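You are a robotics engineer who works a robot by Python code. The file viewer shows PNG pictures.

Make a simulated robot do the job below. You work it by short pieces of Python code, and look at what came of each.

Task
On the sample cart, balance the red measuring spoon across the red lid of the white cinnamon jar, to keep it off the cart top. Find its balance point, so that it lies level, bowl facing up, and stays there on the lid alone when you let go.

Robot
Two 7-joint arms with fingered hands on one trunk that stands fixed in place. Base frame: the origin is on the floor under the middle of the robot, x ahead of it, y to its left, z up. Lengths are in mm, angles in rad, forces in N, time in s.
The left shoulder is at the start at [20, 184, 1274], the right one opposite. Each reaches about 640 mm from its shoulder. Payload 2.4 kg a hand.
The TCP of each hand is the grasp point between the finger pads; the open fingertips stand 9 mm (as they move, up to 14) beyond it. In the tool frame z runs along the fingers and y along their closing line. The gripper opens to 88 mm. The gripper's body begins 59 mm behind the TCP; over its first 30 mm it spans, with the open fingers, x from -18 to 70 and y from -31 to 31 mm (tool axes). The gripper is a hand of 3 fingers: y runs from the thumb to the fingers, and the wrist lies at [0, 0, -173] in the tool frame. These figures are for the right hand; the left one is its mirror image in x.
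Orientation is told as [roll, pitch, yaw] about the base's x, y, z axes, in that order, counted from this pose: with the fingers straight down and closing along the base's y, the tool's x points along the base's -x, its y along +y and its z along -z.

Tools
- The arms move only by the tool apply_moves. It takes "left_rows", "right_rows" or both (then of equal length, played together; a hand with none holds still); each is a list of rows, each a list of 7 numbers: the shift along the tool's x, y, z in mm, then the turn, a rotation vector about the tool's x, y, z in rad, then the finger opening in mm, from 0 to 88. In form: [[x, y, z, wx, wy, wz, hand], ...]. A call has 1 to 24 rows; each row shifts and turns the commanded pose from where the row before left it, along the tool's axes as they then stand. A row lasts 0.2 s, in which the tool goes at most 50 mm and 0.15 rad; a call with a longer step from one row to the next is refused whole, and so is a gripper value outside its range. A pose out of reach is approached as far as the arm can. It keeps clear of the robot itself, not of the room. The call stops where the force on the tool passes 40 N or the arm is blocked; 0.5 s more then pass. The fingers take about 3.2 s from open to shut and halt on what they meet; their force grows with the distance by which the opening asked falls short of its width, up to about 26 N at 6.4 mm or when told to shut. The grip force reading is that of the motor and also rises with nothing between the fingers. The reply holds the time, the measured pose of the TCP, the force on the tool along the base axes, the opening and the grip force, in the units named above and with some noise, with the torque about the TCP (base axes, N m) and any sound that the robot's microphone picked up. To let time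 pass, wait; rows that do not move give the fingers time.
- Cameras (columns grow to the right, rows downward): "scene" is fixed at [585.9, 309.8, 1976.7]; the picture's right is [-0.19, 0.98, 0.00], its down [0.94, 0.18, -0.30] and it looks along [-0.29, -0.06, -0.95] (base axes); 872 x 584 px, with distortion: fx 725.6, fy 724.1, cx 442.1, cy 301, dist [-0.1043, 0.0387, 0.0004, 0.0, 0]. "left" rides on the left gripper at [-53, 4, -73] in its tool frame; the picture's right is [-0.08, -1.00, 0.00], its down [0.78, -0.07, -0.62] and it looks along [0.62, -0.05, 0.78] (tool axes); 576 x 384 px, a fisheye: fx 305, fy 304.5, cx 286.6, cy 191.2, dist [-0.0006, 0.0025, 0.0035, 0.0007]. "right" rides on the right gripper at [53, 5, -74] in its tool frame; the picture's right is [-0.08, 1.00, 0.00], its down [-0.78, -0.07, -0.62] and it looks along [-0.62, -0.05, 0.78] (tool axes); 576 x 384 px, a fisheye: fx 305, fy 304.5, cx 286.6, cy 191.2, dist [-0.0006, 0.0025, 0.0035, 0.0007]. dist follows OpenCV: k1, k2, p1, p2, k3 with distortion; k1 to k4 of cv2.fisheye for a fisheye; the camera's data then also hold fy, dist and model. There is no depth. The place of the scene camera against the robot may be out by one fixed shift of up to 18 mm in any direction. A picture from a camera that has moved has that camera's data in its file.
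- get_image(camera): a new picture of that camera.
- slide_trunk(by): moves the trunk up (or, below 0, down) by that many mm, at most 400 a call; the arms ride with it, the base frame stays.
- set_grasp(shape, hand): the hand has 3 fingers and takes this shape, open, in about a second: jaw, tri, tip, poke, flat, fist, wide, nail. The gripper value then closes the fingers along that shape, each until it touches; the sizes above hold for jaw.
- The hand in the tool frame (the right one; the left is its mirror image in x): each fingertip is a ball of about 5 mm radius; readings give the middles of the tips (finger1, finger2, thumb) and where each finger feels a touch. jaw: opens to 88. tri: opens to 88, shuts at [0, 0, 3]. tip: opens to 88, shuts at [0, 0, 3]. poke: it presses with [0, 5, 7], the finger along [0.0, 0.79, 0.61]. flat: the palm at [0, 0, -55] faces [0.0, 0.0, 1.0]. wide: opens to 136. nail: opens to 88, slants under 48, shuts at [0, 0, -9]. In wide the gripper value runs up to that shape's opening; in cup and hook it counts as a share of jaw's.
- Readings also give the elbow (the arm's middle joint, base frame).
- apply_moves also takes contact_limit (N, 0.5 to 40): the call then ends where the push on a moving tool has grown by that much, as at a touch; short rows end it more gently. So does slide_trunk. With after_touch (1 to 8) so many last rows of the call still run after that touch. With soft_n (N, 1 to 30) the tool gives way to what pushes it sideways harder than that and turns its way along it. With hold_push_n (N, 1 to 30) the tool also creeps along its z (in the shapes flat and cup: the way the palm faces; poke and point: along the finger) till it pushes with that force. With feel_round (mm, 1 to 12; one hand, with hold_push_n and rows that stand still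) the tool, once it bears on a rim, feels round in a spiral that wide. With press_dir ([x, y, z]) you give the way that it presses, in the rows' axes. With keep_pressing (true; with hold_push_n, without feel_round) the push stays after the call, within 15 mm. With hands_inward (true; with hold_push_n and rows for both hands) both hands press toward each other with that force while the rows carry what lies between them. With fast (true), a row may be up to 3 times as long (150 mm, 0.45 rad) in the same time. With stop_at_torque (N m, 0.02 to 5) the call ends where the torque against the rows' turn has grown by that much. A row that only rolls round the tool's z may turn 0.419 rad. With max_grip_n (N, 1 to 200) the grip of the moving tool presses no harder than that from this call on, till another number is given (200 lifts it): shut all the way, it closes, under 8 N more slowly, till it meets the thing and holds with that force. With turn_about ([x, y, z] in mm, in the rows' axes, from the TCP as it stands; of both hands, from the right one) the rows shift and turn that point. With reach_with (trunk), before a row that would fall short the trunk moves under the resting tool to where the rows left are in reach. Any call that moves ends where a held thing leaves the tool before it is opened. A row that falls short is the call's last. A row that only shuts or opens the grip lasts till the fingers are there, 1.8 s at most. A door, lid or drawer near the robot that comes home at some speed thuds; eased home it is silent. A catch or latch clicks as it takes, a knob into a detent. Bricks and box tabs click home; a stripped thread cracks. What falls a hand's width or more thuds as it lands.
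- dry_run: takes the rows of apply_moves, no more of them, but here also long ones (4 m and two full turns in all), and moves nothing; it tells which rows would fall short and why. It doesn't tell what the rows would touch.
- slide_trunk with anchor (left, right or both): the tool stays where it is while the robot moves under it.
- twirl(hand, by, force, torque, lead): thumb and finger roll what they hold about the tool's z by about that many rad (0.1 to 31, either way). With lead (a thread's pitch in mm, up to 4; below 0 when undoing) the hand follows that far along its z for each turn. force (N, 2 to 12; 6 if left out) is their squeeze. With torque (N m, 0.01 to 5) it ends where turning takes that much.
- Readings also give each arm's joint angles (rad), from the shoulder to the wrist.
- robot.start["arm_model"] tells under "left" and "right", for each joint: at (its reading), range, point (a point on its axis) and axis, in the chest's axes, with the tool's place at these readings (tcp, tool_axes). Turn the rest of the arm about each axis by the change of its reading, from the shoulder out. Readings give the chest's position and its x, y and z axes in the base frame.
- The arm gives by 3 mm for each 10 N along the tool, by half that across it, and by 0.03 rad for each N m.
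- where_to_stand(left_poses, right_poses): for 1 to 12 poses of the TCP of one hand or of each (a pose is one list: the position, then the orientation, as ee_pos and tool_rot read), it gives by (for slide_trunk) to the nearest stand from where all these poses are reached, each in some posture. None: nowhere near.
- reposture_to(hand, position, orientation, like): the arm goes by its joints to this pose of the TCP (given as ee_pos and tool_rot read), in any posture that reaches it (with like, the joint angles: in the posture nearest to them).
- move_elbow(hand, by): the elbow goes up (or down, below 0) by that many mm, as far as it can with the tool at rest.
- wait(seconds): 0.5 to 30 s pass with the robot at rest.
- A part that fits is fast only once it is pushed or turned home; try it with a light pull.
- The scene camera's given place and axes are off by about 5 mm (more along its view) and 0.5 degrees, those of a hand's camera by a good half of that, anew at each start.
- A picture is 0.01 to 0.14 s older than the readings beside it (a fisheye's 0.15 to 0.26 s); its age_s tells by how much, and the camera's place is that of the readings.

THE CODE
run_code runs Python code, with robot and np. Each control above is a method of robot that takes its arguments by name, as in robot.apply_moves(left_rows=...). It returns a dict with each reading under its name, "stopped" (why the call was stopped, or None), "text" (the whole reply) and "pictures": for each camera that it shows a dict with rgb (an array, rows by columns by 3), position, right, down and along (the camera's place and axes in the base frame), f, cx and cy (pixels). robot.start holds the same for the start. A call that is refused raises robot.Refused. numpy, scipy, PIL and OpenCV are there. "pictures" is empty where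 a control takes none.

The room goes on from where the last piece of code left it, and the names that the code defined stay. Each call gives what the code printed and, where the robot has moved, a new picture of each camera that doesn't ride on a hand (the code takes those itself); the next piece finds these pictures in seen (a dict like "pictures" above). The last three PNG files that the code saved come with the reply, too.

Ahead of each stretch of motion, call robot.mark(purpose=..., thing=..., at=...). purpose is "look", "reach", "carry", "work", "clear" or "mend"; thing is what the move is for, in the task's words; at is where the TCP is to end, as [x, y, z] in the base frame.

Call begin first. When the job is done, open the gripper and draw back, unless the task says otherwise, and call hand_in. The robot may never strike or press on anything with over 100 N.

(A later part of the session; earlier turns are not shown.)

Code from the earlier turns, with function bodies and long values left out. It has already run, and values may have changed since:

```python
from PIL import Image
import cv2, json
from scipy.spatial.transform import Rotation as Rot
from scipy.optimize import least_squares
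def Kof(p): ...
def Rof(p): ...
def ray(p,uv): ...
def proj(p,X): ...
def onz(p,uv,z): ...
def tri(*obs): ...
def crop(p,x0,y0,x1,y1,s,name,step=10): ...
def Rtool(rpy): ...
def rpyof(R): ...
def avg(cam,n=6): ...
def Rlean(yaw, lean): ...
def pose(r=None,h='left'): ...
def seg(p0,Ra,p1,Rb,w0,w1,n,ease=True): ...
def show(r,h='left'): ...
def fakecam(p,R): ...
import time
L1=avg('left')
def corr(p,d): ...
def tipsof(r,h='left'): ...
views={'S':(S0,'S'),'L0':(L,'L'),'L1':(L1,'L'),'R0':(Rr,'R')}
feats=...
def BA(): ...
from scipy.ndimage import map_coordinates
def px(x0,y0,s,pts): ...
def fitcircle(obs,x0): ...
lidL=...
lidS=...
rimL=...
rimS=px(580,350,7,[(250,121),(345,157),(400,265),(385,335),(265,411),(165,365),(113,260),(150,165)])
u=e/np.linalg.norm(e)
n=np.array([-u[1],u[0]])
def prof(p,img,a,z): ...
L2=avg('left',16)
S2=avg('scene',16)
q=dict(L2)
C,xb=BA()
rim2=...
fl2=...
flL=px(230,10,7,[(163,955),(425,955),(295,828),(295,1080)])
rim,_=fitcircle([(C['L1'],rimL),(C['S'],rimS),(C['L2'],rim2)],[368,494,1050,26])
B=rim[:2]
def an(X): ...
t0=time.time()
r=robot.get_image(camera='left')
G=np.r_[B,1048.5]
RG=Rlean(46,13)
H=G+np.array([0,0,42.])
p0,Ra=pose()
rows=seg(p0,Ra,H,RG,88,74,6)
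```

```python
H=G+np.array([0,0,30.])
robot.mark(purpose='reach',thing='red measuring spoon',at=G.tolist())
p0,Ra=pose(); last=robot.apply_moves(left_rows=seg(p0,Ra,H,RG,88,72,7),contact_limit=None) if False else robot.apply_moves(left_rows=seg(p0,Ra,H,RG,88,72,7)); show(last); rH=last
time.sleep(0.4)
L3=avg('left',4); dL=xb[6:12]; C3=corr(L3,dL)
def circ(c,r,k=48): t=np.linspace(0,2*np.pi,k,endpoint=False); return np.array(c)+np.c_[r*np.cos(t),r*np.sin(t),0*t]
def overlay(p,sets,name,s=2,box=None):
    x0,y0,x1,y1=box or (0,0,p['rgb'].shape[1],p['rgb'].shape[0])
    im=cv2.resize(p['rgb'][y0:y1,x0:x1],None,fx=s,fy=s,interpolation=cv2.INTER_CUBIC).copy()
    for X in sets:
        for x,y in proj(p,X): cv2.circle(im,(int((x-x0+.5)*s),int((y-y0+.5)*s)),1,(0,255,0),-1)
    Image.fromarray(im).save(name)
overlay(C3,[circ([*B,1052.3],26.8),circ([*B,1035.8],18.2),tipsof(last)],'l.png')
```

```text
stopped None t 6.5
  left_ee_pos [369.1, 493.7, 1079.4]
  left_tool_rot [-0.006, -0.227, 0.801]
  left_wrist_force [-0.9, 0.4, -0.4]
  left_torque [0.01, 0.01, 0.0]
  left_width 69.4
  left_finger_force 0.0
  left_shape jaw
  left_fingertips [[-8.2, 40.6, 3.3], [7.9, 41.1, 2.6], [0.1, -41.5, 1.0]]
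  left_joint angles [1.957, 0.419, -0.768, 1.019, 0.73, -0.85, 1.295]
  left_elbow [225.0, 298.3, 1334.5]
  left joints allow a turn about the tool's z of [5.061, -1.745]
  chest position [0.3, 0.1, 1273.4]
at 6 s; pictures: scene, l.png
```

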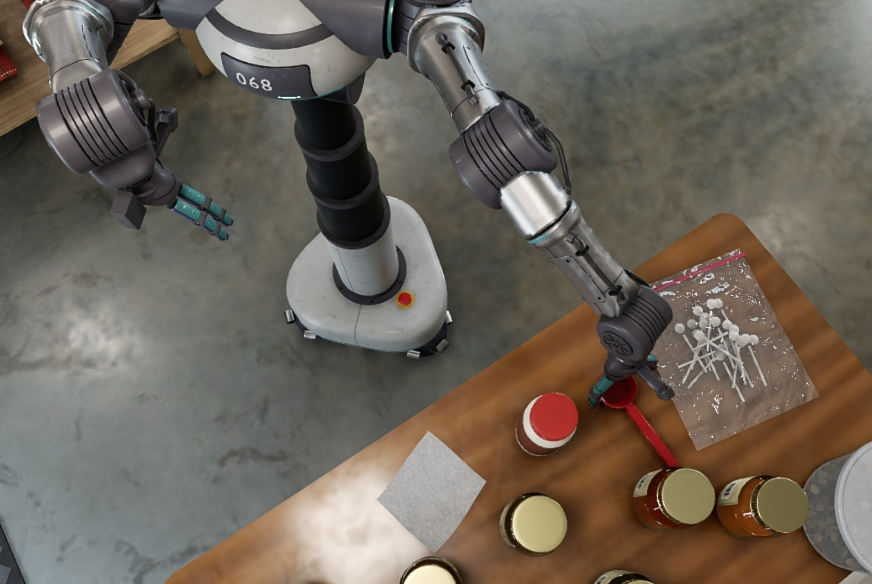

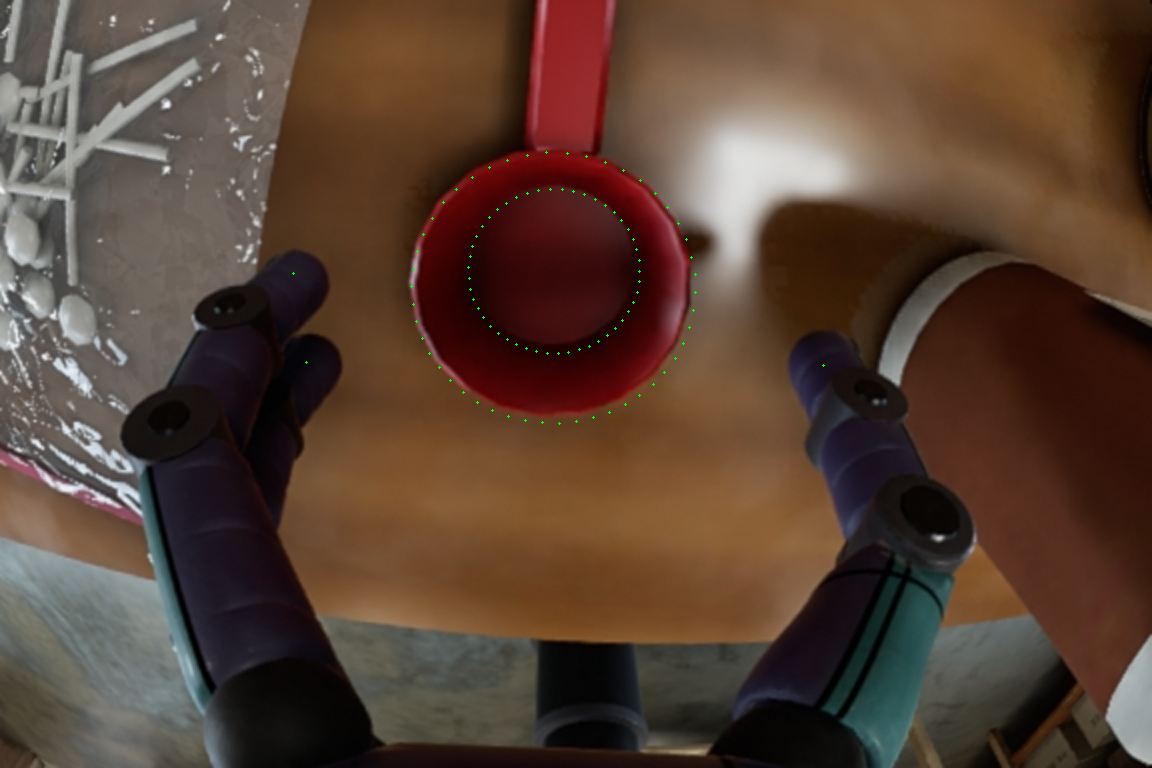

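```python
rim3=px(0,0,2,[(410,285),(425,225),(470,175),(640,172),(680,225),(693,288),(675,350),(620,400),(555,415),(490,402),(435,358)])
rim,_=fitcircle([(C['L1'],rimL),(C['S'],rimS),(C['L2'],rim2),(C3,rim3),(C3,rim3)],[368,494,1050,26]); print('rim',rim,_)
B=rim[:2]; G=np.r_[B-0.5*u,1046.5]
p0,Ra=pose(); last=robot.apply_moves(left_rows=seg(p0,Ra,G,RG,72,72,6),contact_limit=4); show(last)
w0=robot.wait(seconds=3); print(w0['text']); last=w0
L4=avg('left',4); C4=corr(L4,dL)
overlay(C4,[circ([*B,rim[2]],rim[3]),tipsof(last)],'l.png')
```

```text
rim [ 367.9  494.3 1050.9   26.9] 1.43
stopped None t 8.3
  left_ee_pos [367.3, 493.6, 1047.6]
  left_tool_rot [-0.006, -0.227, 0.802]
  left_wrist_force [0.2, 0.8, 0.3]
  left_torque [-0.01, 0.01, 0.03]
  left_width 69.4
  left_finger_force 0.1
  left_shape jaw
  left_fingertips [[-8.2, 40.6, 3.3], [7.9, 41.1, 2.6], [0.1, -41.5, 1.0]]
  left_joint angles [1.869, 0.45, -0.71, 0.995, 0.752, -0.787, 1.283]
  left_elbow [226.5, 302.5, 1313.8]
  left joints allow a turn about the tool's z of [5.061, -1.745]
  chest position [0.4, 0.2, 1273.4]
time: 11.3
left_ee_pos: [367.4, 493.5, 1047.7]
left_tool_rot: [-0.006, -0.228, 0.802]
left_wrist_force: [0.2, 0.5, 0.7]
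left_mean force: [-0.12, 0.0, -0.02]
left_torque: [-0.01, -0.01, -0.01]
left_width: 69.4
left_finger_force: 0.2
left_shape: jaw
left_fingertips: [[-8.2, 40.6, 3.3], [7.9, 41.1, 2.6], [0.1, -41.5, 1.0]]
left_joint angles: [1.869, 0.449, -0.71, 0.995, 0.752, -0.787, 1.283]
left_elbow: [226.5, 302.5, 1313.8]
right_ee_pos: [355.4, 1.2, 1349.4]
right_tool_rot: [0.0, 0.0, 0.0]
right_wrist_force: [0.6, -0.5, -0.5]
right_mean force: [0.02, 0.07, 0.01]
right_torque: [-0.01, 0.03, 0.03]
right_width: 88.0
right_finger_force: 0.1
right_shape: jaw
right_fingertips: [[8.5, 48.7, 4.2], [-7.7, 49.8, 4.4], [-0.3, -50.2, 3.3]]
right_joint angles: [2.356, -0.187, 1.04, 0.56, 2.525, 1.915, 2.274]
right_elbow: [192.4, -117.1, 1427.0]
trunk travel left (down, up): [-487.0, 343.0]
chest position: [0.4, 0.2, 1273.4]
chest axes: [[1.0, 0.0, -0.0003], [0.0, 1.0, -0.0002], [0.0003, 0.0002, 1.0]]
at 11 s; pictures: scene, l.png
```

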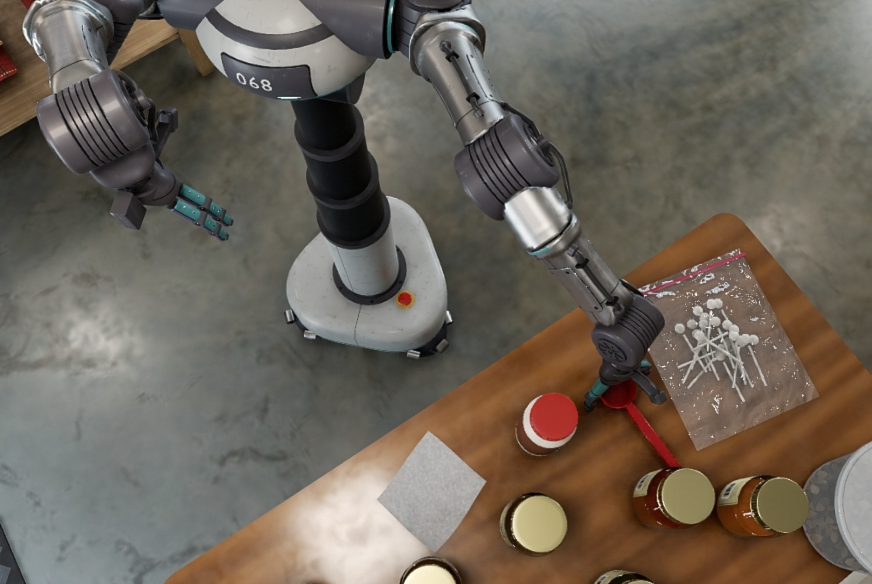

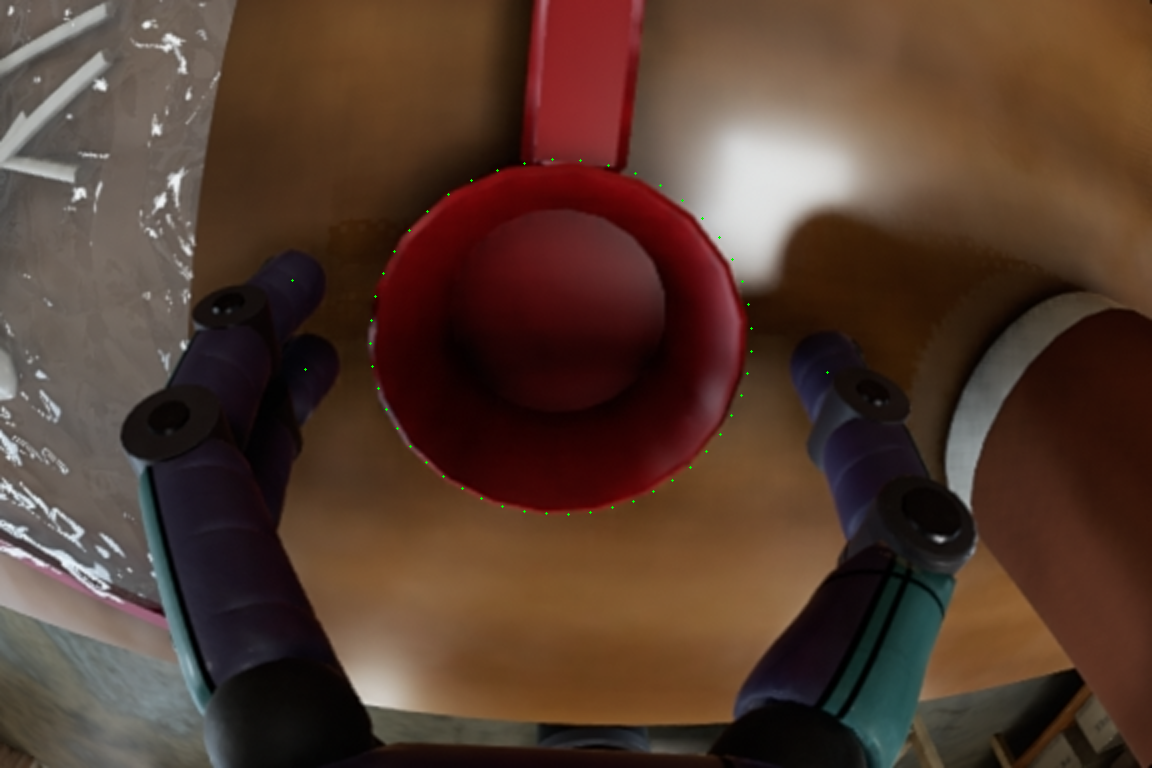

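```python
p0,Ra=pose(); d=Ra.T@np.array([0,0,-1.2])
last=robot.apply_moves(left_rows=[[*map(float,d),0,0,0,66],[0,0,0,0,0,0,0],[0,0,0,0,0,0,0]],max_grip_n=7); show(last); rG=last
time.sleep(.3)
L5=avg('left',4); C5=corr(L5,dL)
overlay(C5,[circ([*B,rim[2]],rim[3]),tipsof(last)],'l.png')
```

```text
stopped None t 13.7
  left_ee_pos [367.6, 493.5, 1046.1]
  left_tool_rot [-0.006, -0.228, 0.802]
  left_wrist_force [0.2, 0.5, 0.6]
  left_mean force [-0.22, 0.28, -0.2]
  left_torque [-0.01, 0.01, -0.01]
  left_width 39.7
  left_finger_force 6.8
  left_shape jaw
  left_fingertips [[-8.5, 25.7, 3.1], [8.5, 23.1, 2.9], [0.2, -27.9, 4.1]]
  left_touch [[-7.1, 21.8, 2.2], [5.4, 20.0, 2.7], [-1.9, -24.6, -2.1]]
  left_joint angles [1.866, 0.45, -0.707, 0.993, 0.754, -0.785, 1.281]
  left_elbow [225.2, 306.2, 1315.6]
  left joints allow a turn about the tool's z of [5.061, -1.745]
  chest position [0.4, 0.2, 1273.4]
at 14 s; pictures: scene, l.png
```

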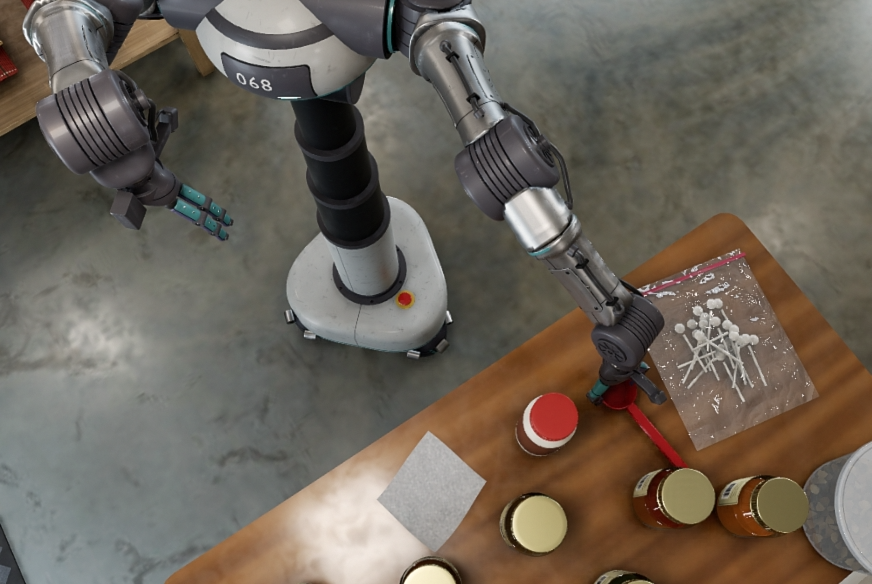

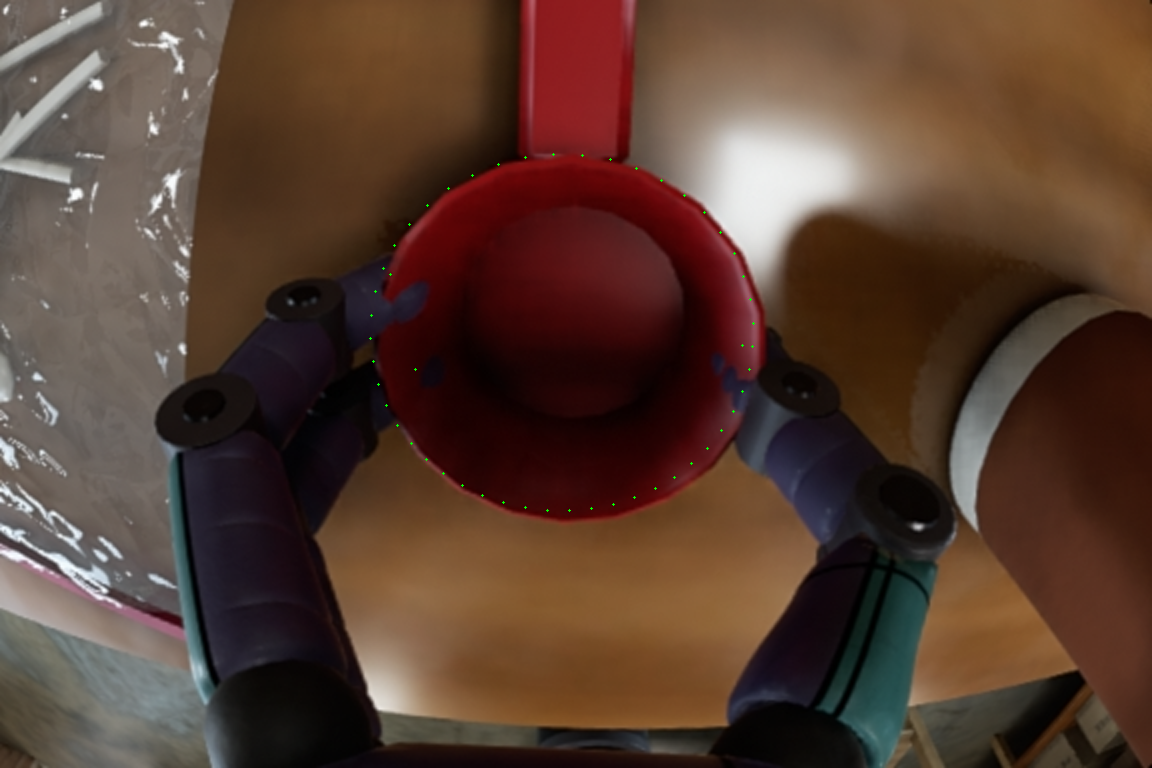

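```python
S5=avg('scene',4)
p0,Ra=pose(); U1=p0+np.r_[-2*u+1*n,30]
robot.mark(purpose='carry',thing='red measuring spoon',at=[403,366,1182])
last=robot.apply_moves(left_rows=seg(p0,Ra,U1,Ra,0,0,4)); show(last)
w1=robot.wait(seconds=3); show(w1); last=w1; rU=last
L6=avg('left',4); C6=corr(L6,dL); S6=avg('scene',4)
overlay(C6,[tipsof(last)],'l.png'); crop(S6,570,340,730,500,6,'s.png');
```

```text
stopped None t 15.0
  left_ee_pos [365.6, 493.7, 1075.3]
  left_tool_rot [-0.005, -0.23, 0.801]
  left_wrist_force [0.5, 0.1, -0.7]
  left_torque [-0.05, -0.01, -0.02]
  left_width 39.6
  left_finger_force 6.5
  left_shape jaw
  left_fingertips [[-7.3, 24.1, 4.4], [7.9, 21.9, 4.4], [0.2, -27.9, 4.1]]
  left_touch [[-7.6, 21.0, 1.9], [6.1, 19.3, 3.2], [-0.7, -25.0, -2.2]]
  left_joint angles [1.965, 0.422, -0.756, 1.051, 0.724, -0.824, 1.281]
  left_elbow [220.8, 299.8, 1336.4]
  left joints allow a turn about the tool's z of [5.061, -1.92]
  chest position [0.4, 0.2, 1273.4]
stopped None t 18.0
  left_ee_pos [365.2, 493.7, 1075.0]
  left_tool_rot [-0.005, -0.23, 0.801]
  left_wrist_force [0.5, -0.8, 0.7]
  left_mean force [-0.09, 0.0, -0.14]
  left_torque [0.0, 0.02, 0.02]
  left_width 39.6
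  left_finger_force 6.9
  left_shape jaw
  left_fingertips [[-7.3, 24.1, 4.4], [7.9, 21.9, 4.4], [0.2, -27.9, 4.1]]
  left_touch [[-7.1, 20.9, 1.8], [6.2, 19.1, 2.5], [-2.1, -25.3, -1.9]]
  left_joint angles [1.965, 0.422, -0.756, 1.054, 0.724, -0.822, 1.279]
  left_elbow [220.8, 299.8, 1336.4]
  chest position [0.4, 0.2, 1273.4]
at 18 s; pictures: scene, l.png, s.png
```

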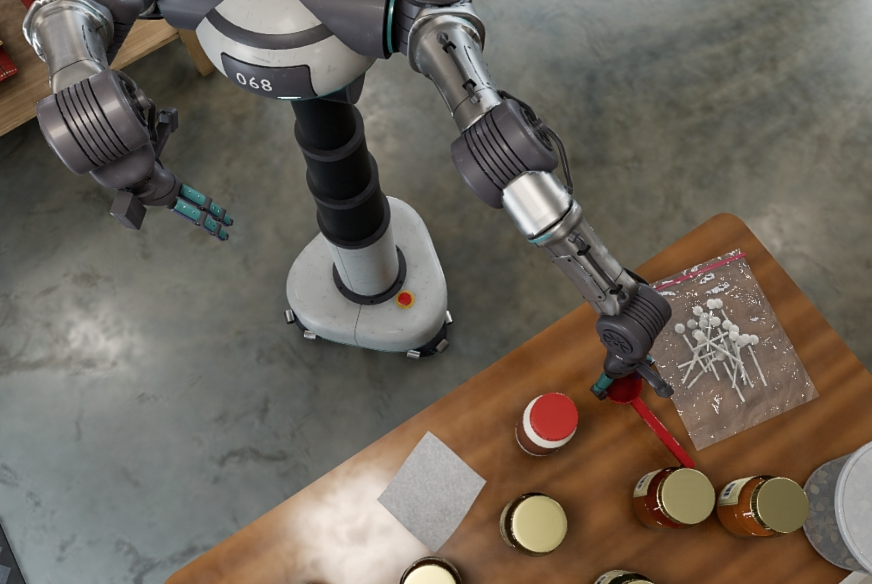

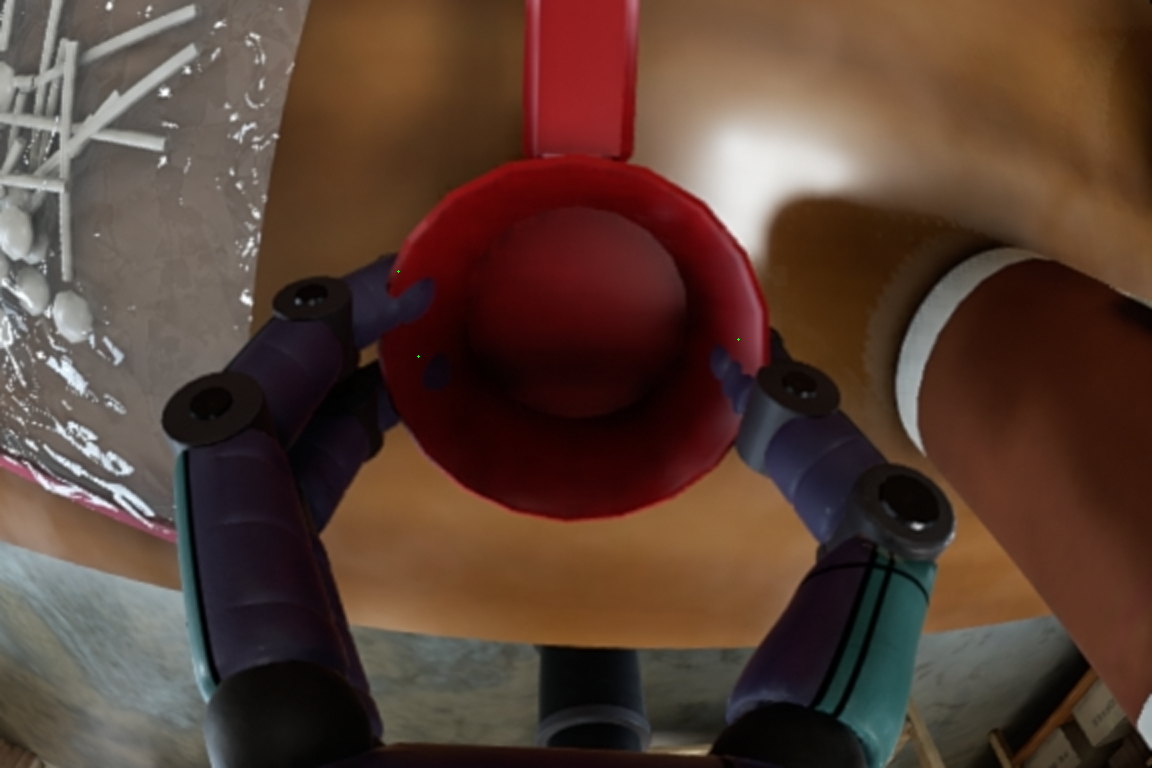

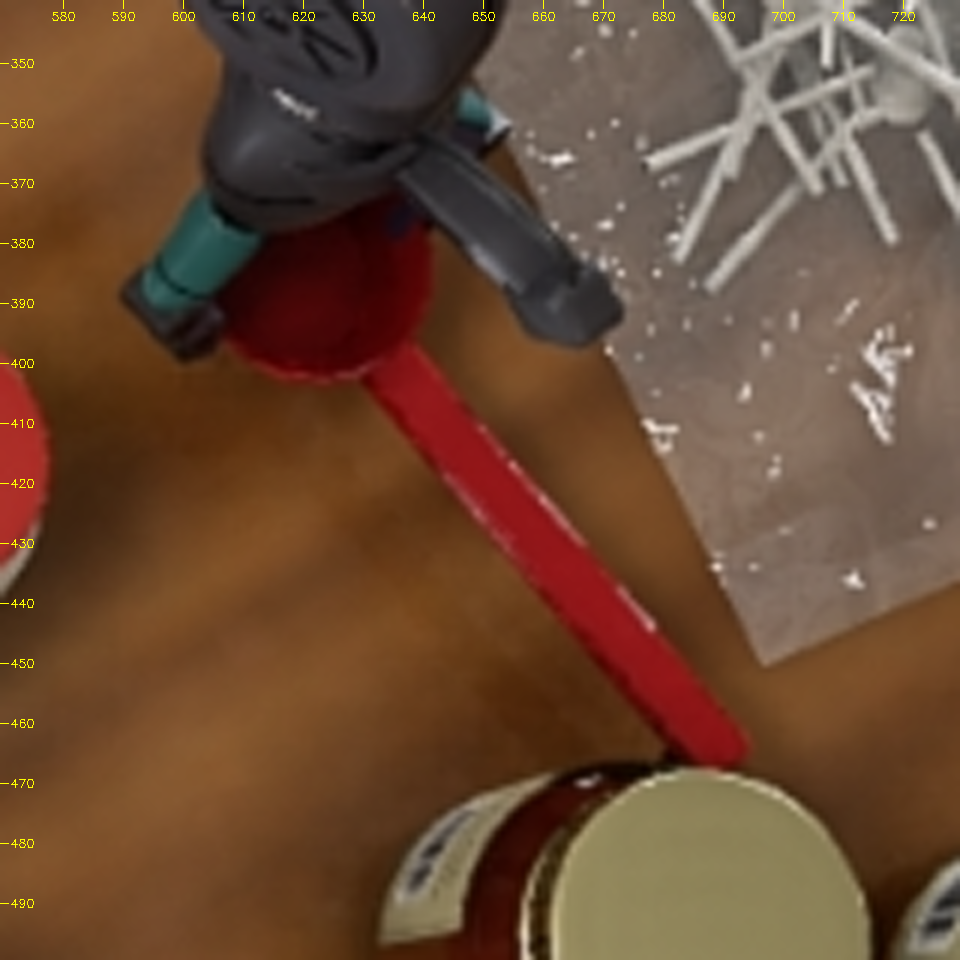

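```python
def chroma(p):
    im=cv2.GaussianBlur(p['rgb'].astype(float),(0,0),.6); return (im[...,0]-im[...,1])/(im[...,0]+im[...,1]+12)
def lum(p): return np.log(cv2.GaussianBlur(p['rgb'].astype(float),(0,0),.8)[...,1:].sum(2)+12)
def radial(F,c,ax,by,angs,w,sign):
    out=[]
    for a in np.radians(angs):
        d=np.array([ax*np.cos(a),by*np.sin(a)]); R_=np.linalg.norm(d); d/=R_
        t=np.arange(R_-w,R_+w,.1); P_=np.array(c)+t[:,None]*d
        v=map_coordinates(F,[P_[:,1],P_[:,0]],order=3); g=sign*np.gradient(v); out.append(P_[np.argmax(g)])
    return np.array(out)
def hedges(F,rows_,xl,xr):
    l=[];r=[]
    for y in rows_:
        for x0,sg,o in((xl,1,l),(xr,-1,r)):
            t=np.arange(x0-7,x0+7,.1); v=map_coordinates(F,[np.full(len(t),y),t],order=3); o.append((t[np.argmax(sg*np.gradient(v))],y))
    return np.array(l),np.array(r)
rang=list(range(45,140,6))+list(range(212,250,6))+list(range(294,350,6))
fang=list(range(-140,95,8))
E={}
E[4]=(radial(chroma(L4),(279,168.5),94,86.5,rang,5,-1),radial(lum(L4),(278.5,155),54,50.5,fang,4,-1),*hedges(chroma(L4),range(3,72,6),264,318))
E[6]=(radial(chroma(L6),(286.5,168.5),97.5,91,rang,5,-1),radial(lum(L6),(288,156),55,52.5,fang,4,-1),*hedges(chroma(L6),range(3,72,6),262,318))
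ims=[]
for k,p in((4,L4),(6,L6)):
    im=cv2.resize((255*(p['rgb'][0:280,170:400]/255.)**.7).astype(np.uint8),None,fx=3,fy=3,interpolation=cv2.INTER_CUBIC).copy()
    for e_ in E[k]:
        for x,y in e_: cv2.circle(im,(int((x-170+.5)*3),int((y+.5)*3)),1,(0,255,0),-1)
    ims.append(im)
Image.fromarray(np.hstack(ims)).save('l.png')
def onplane(p,uvs,c,R,h):
    out=[]
    for uv in uvs:
        o,d=ray(p,uv); o=R.T@(o-c); d=R.T@d; out.append(o+d*(h-o[2])/d[2])
    return np.array(out)
def resid(p,e,c,R,m):
    rr,rf,dep,hw=m
    return np.r_[np.linalg.norm(onplane(p,e[0],c,R,0)[:,:2],axis=1)-rr,np.linalg.norm(onplane(p,e[1],c,R,-dep)[:,:2],axis=1)-rf,onplane(p,e[2],c,R,-3)[:,1]-hw,onplane(p,e[3],c,R,-3)[:,1]+hw]
s=least_squares(lambda x:resid(C4,E[4],np.r_[x[:2],1051.],Rot.from_euler('z',x[2]).as_matrix(),x[3:]),[*B,.8,26.6,18,16,6.7],loss='soft_l1',f_scale=.15)
print(s.x.round(2),np.degrees(s.x[2]),s.fun.std()); mod=s.x[3:]
def fitpose(p,e,c0):
    s=least_squares(lambda x:resid(p,e,x[:3],Rot.from_euler('xyz',x[3:]).as_matrix(),mod),[*c0,0,0,.85],loss='soft_l1',f_scale=.15)
    print(s.x[:3].round(1),'roll,pitch,yaw',np.degrees(s.x[3:]).round(1),s.fun.std().round(2)); return s.x[:3],Rot.from_euler('xyz',s.x[3:]).as_matrix()
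fitpose(C4,E[4],[*B,1051]); c6,R6=fitpose(C6,E[6],[*B,1082])
def spoonpts(c,R):
    a=np.arange(28,136,6.); X=np.r_[circ([0,0,0],mod[0]),np.c_[a,0*a+6.7,0*a-3],np.c_[a,0*a-6.7,0*a-3]]; return c+X@R.T
def SC(p): q=dict(C['S']); q['rgb']=p['rgb']; return q
overlay(SC(S6),[spoonpts(c6,R6)],'s.png',6,(570,340,730,500))
```

```text
[367.69 494.67   0.8   26.13  17.82  17.64   7.06] 45.97886485679531 0.2979651820139937
[ 367.5  495.  1051. ] roll,pitch,yaw [-1.3  0.4 45.5] 0.29
[ 366.9  493.1 1082.6] roll,pitch,yaw [-3.6  2.3 49.1] 0.41
at 18 s; pictures: l.png, s.png
```

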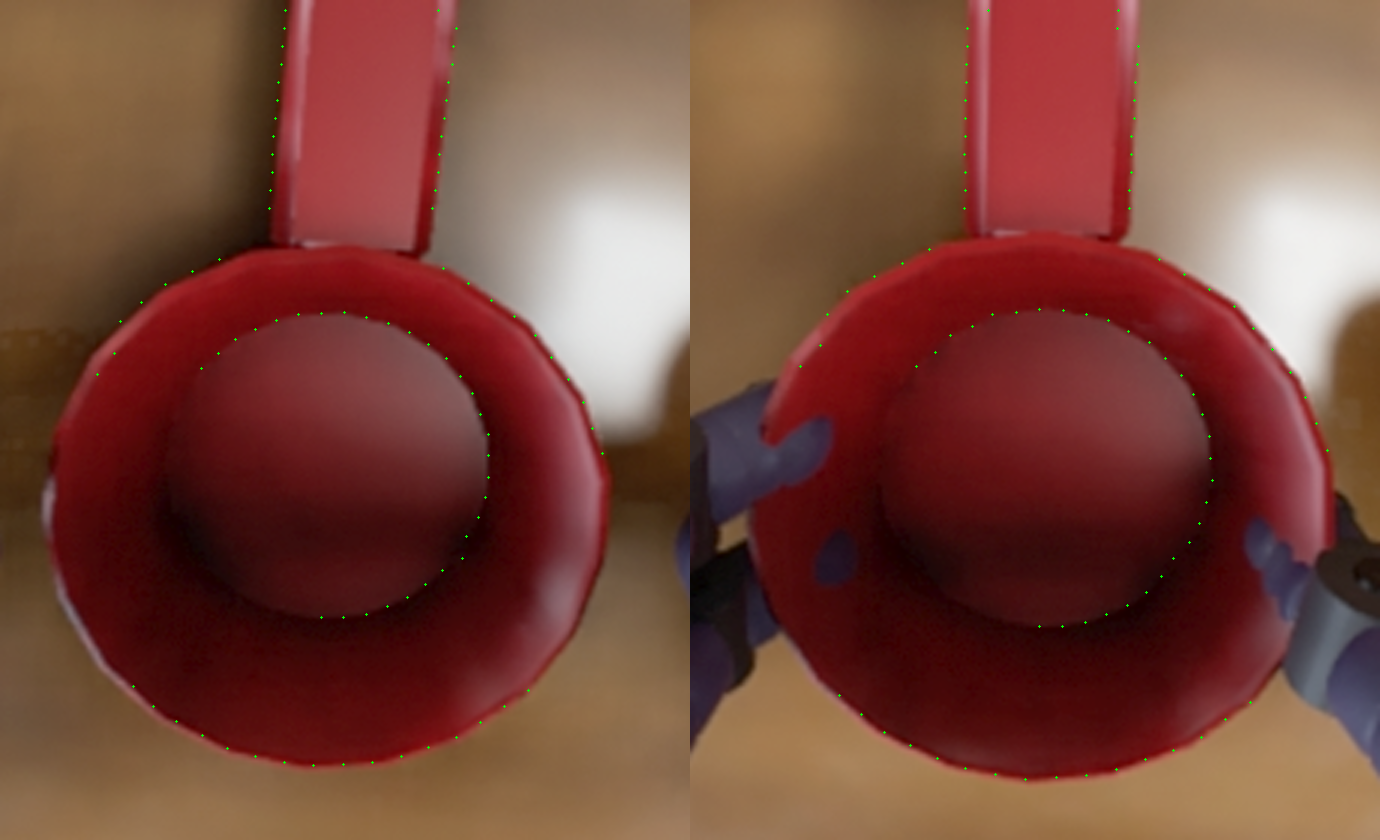

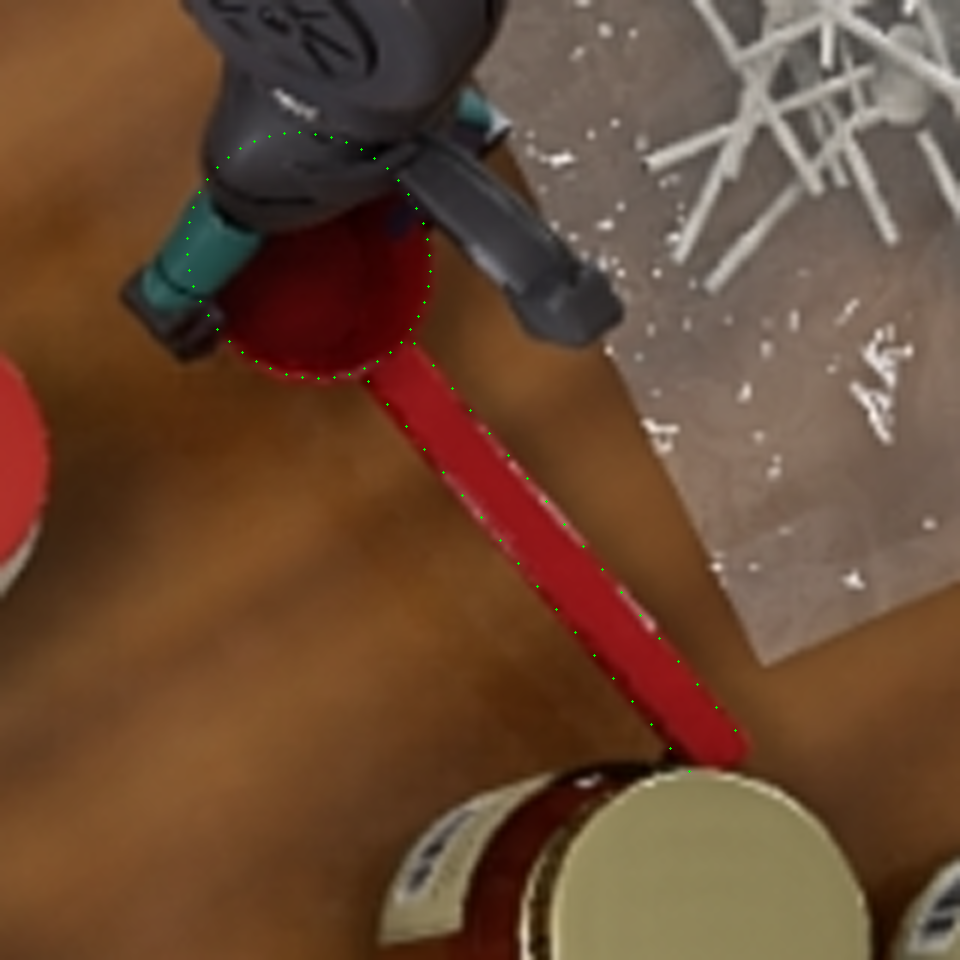

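```python
p0,Ra=pose()
Rs=Rot.from_euler('xyz',[-2.6,1.6,49.5],degrees=True).as_matrix()
c_t=Ra.T@(c6-p0); R_t=Ra.T@Rs
LID=np.array([440.2,407.1,1172.5])
def tcp_for(a,zrim,yaw=49.5):
    Rs=Rot.from_euler('z',yaw,degrees=True).as_matrix(); c=np.r_[LID[:2]-a*Rs[:2,0],zrim]; R=Rs@R_t.T; return c-R@c_t,R
pH,RH=tcp_for(57,1200)
def path_rows(pts,Rs_,w):
    rows=[]
    for i in range(1,len(pts)):
        rows.append([*map(float,Rs_[i-1].T@(pts[i]-pts[i-1])),*map(float,Rot.from_matrix(Rs_[i-1].T@Rs_[i]).as_rotvec()),float(w[i] if np.ndim(w) else w)])
    return rows
from scipy.interpolate import PchipInterpolator
u3=np.r_[u,0]; n3=np.r_[n,0]
K=np.array([p0,p0-8*u3+[0,0,55],p0-24*u3-4*n3+[0,0,110],p0-42*u3-35*n3+[0,0,134],p0-58*u3-85*n3+[0,0,131],pH])
sK=np.r_[0,np.cumsum(np.linalg.norm(np.diff(K,axis=0),axis=1))]; N=16; s=np.linspace(0,1,N+1); s=.3*s+.7*(3*s*s-2*s**3)
pts=PchipInterpolator(sK/sK[-1],K)(s); rv=Rot.from_matrix(Ra.T@RH).as_rotvec()
rows=path_rows(pts,[Ra@Rot.from_rotvec(rv*x).as_matrix() for x in s],0)
print(pH,an(pH)); dr=robot.dry_run(left_rows=rows)['text']; print(dr)
if 'every row is in reach' in dr:
    robot.mark(purpose='carry',thing='red measuring spoon',at=tcp_for(55,1180)[0].tolist())
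    last=robot.apply_moves(left_rows=rows); show(last); r7=last
    time.sleep(.4); L7=avg('left',4); C7=corr(L7,dL); S7=avg('scene',4)
    p,R=pose(); 
    overlay(C7,[spoonpts(p+R@c_t,R@R_t),circ(LID,26)],'l.png'); overlay(SC(S7),[spoonpts(p+R@c_t,R@R_t),circ(LID,26)],'s.png',6,(470,320,660,500))
```

```text
[ 401.31560208  364.72669156 1192.43373063] [ -70.1 -114.  1192.4]
every row is in reach
left fingertips at the last pose, as now bent (base frame): [[391.0, 387.0, 1191.0], [381.0, 374.0, 1187.0], [423.0, 345.0, 1188.0]]
stopped None t 21.6
  left_ee_pos [402.6, 363.7, 1193.7]
  left_tool_rot [0.044, -0.253, 0.793]
  left_wrist_force [-1.1, 0.1, -0.7]
  left_torque [0.04, 0.02, 0.0]
  left_width 39.6
  left_finger_force 6.8
  left_shape jaw
  left_fingertips [[-7.3, 24.1, 4.4], [7.9, 21.9, 4.4], [0.2, -27.9, 4.1]]
  left_touch [[-7.0, 21.2, 2.3], [5.4, 19.4, 2.5], [-1.1, -24.3, -2.6]]
  left_joint angles [2.236, -0.105, -0.862, 1.328, 0.696, -1.009, 1.546]
  left_elbow [220.0, 176.2, 1408.9]
  left joints allow a turn about the tool's z of [5.585, -1.571]
  chest position [0.4, 0.2, 1273.1]
at 22 s; pictures: scene, l.png, s.png
```

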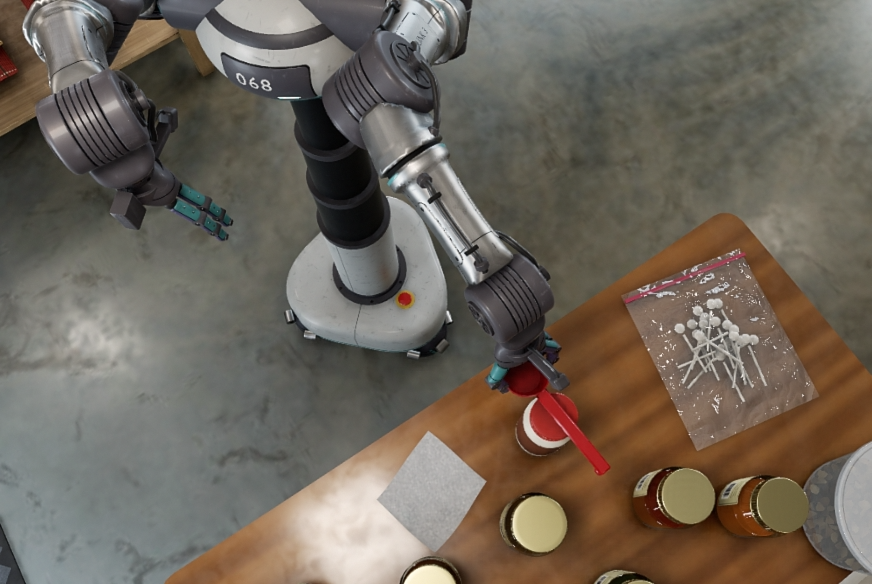

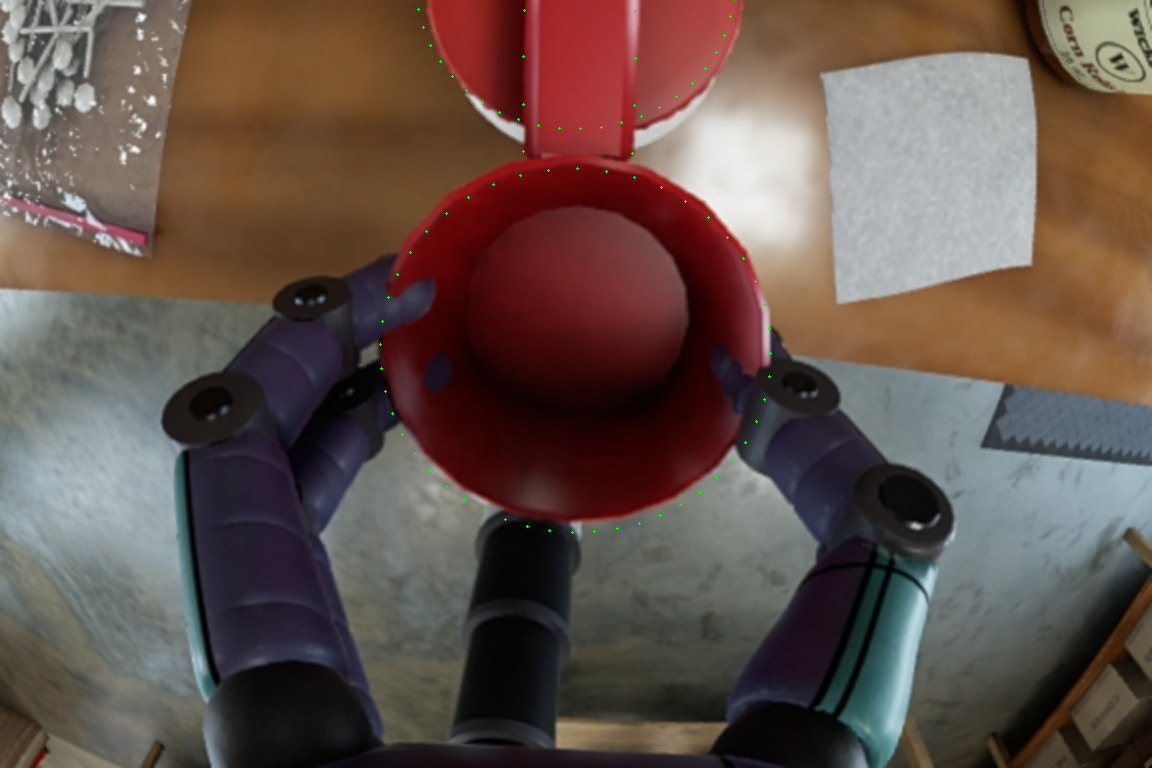

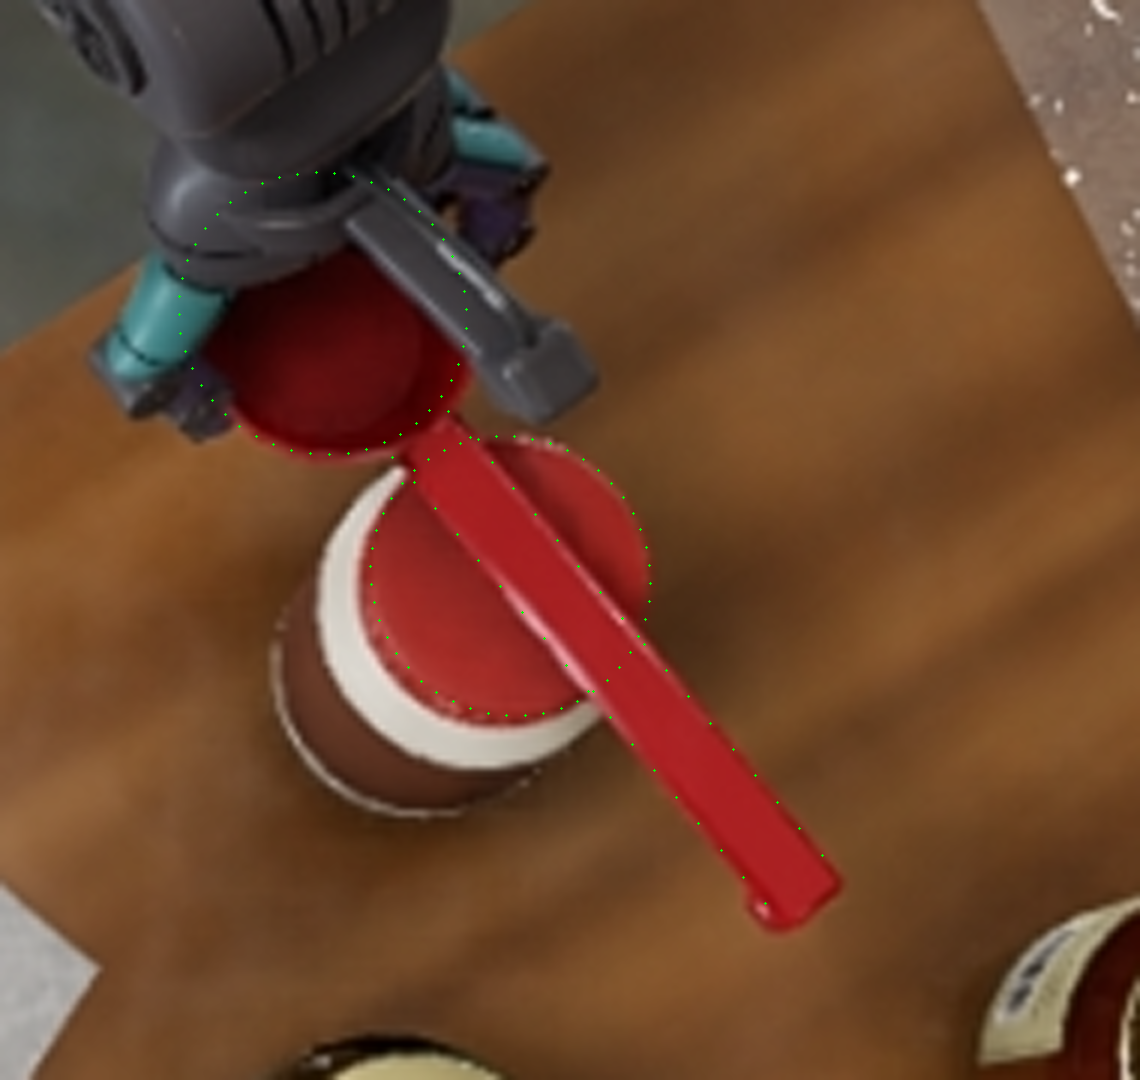

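```python
def edges(Lx): return (radial(chroma(Lx),(286.5,168.5),97.5,91,rang,5,-1),radial(lum(Lx),(288,156),55,52.5,fang,4,-1),*hedges(chroma(Lx),range(3,72,6),262,318))
c7,R7=fitpose(C7,E[6],[403,364,1200])
lid7=px(0,0,2,[(428,5),(432,30),(447,62),(470,92),(500,114),(520,122),(640,128),(665,119),(695,99),(720,72),(736,40),(744,8)])
for z in (1169,1172.5,1176):
    X=np.array([onz(C7,uv,z)[:2] for uv in lid7]); s=least_squares(lambda x:np.linalg.norm(X-x[:2],axis=1)-x[2],[440,407,26])
    print(z,s.x.round(1),'in spoon frame',(Rot.from_euler('z',49.3,degrees=True).as_matrix().T@(np.r_[s.x[:2],z]-c7)).round(1))
print(fitcircle([(C['L1'],lidL),(C['S'],lidS),(C7,lid7)],[440,407,1172,26]))
print('c7 in tool',pose()[1].T@(c7-pose()[0]),c_t)
R7r=avg('right',8); crop(R7r,476,60,576,200,7,'r.png'); crop(L7,200,0,390,100,6,'l.png');
```

```text
[ 405.2  364.2 1199.4] roll,pitch,yaw [-0.8  0.8 49.1] 0.41
1169 [441.3 405.6  26.9] in spoon frame [ 54.9  -0.4 -30.4]
1172.5 [440.7 404.9  26. ] in spoon frame [ 54.1  -0.4 -26.9]
1176 [440.2 404.3  25.1] in spoon frame [ 53.2  -0.5 -23.4]
(array([ 440.5,  406.4, 1172.4,   26.2]), np.float64(1.37))
c7 in tool [-3.52908421 -1.23964484 -5.04521546] [-2.51329381 -1.69294271 -7.24484197]
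at 22 s; pictures: r.png, l.png
```

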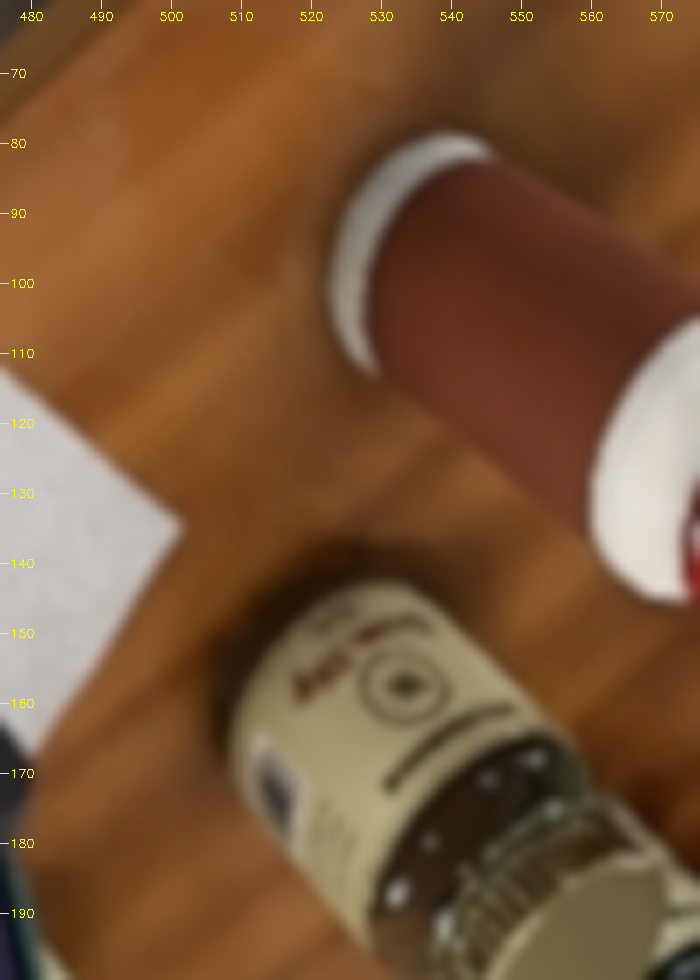

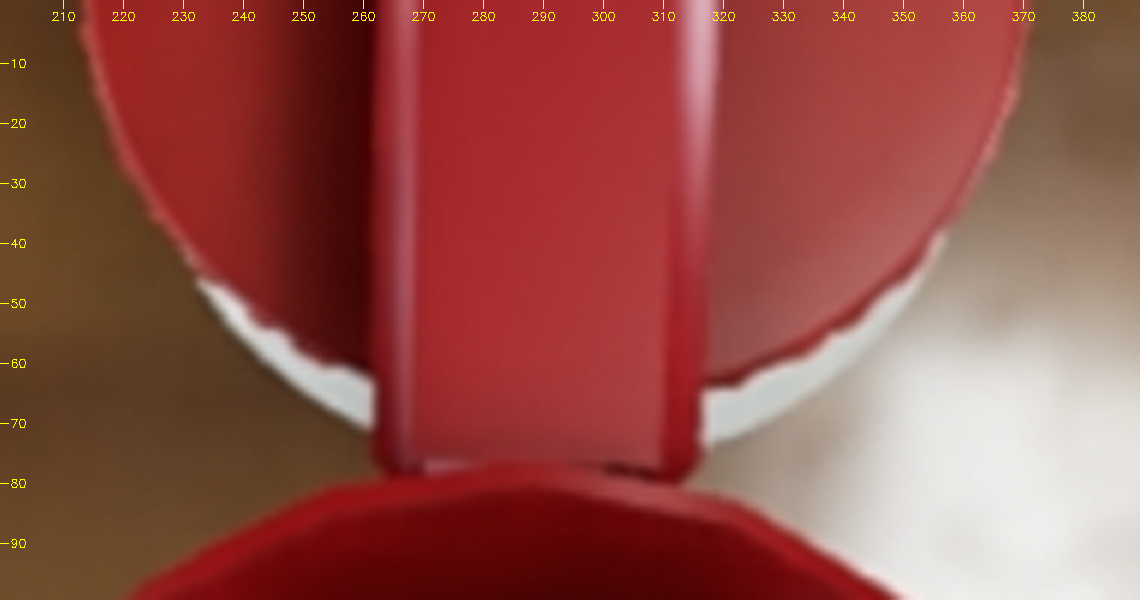

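```python
us=np.array([np.cos(np.radians(49.3)),np.sin(np.radians(49.3)),0]); ns=np.array([-us[1],us[0],0])
def shift(d,k,w=0,**kw):
    global last
    p,R=pose(); t=R.T@np.array(d,float)/k
    still=kw.pop('still',0)
    last=robot.apply_moves(left_rows=[[*map(float,t),0,0,0,w]]*k+[[0,0,0,0,0,0,w]]*still,**kw); show(last)
shift(-1*us-.3*ns+[0,0,-17.5],7,contact_limit=1.5,still=3)
L8=avg('left',4); C8=corr(L8,dL); S8=avg('scene',4)
def inhand(Lx,Cx):
    e=edges(Lx); return fitpose(Cx,e,pose()[0]+[0,0,6])
c8,R8=inhand(L8,C8); fitpose(C8,E[6],c8)
crop(L8,170,0,410,280,4,'l.png'); crop(S8,480,340,630,490,6,'s.png');
```

```text
stopped None t 23.7
  left_ee_pos [401.6, 361.6, 1174.9]
  left_tool_rot [0.044, -0.253, 0.793]
  left_wrist_force [0.3, -0.1, -0.2]
  left_mean force [-0.08, -0.07, -0.12]
  left_torque [0.04, 0.02, -0.05]
  left_width 39.6
  left_finger_force 6.9
  left_shape jaw
  left_fingertips [[-7.3, 24.1, 4.4], [7.9, 21.9, 4.4], [0.2, -27.9, 4.1]]
  left_touch [[-7.3, 20.6, 1.7], [6.8, 19.3, 2.7], [-1.4, -25.2, -1.5]]
  left_joint angles [2.211, -0.106, -0.838, 1.363, 0.714, -0.953, 1.536]
  left_elbow [225.4, 177.7, 1406.3]
  left joints allow a turn about the tool's z of [5.585, -1.571]
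  chest position [0.4, 0.1, 1273.1]
[ 405.1  363.  1183. ] roll,pitch,yaw [-1.6  0.2 47.9] 0.78
[ 405.1  362.9 1182.6] roll,pitch,yaw [-0.9  0.9 49.2] 0.41
at 24 s; pictures: scene, l.png, s.png
```

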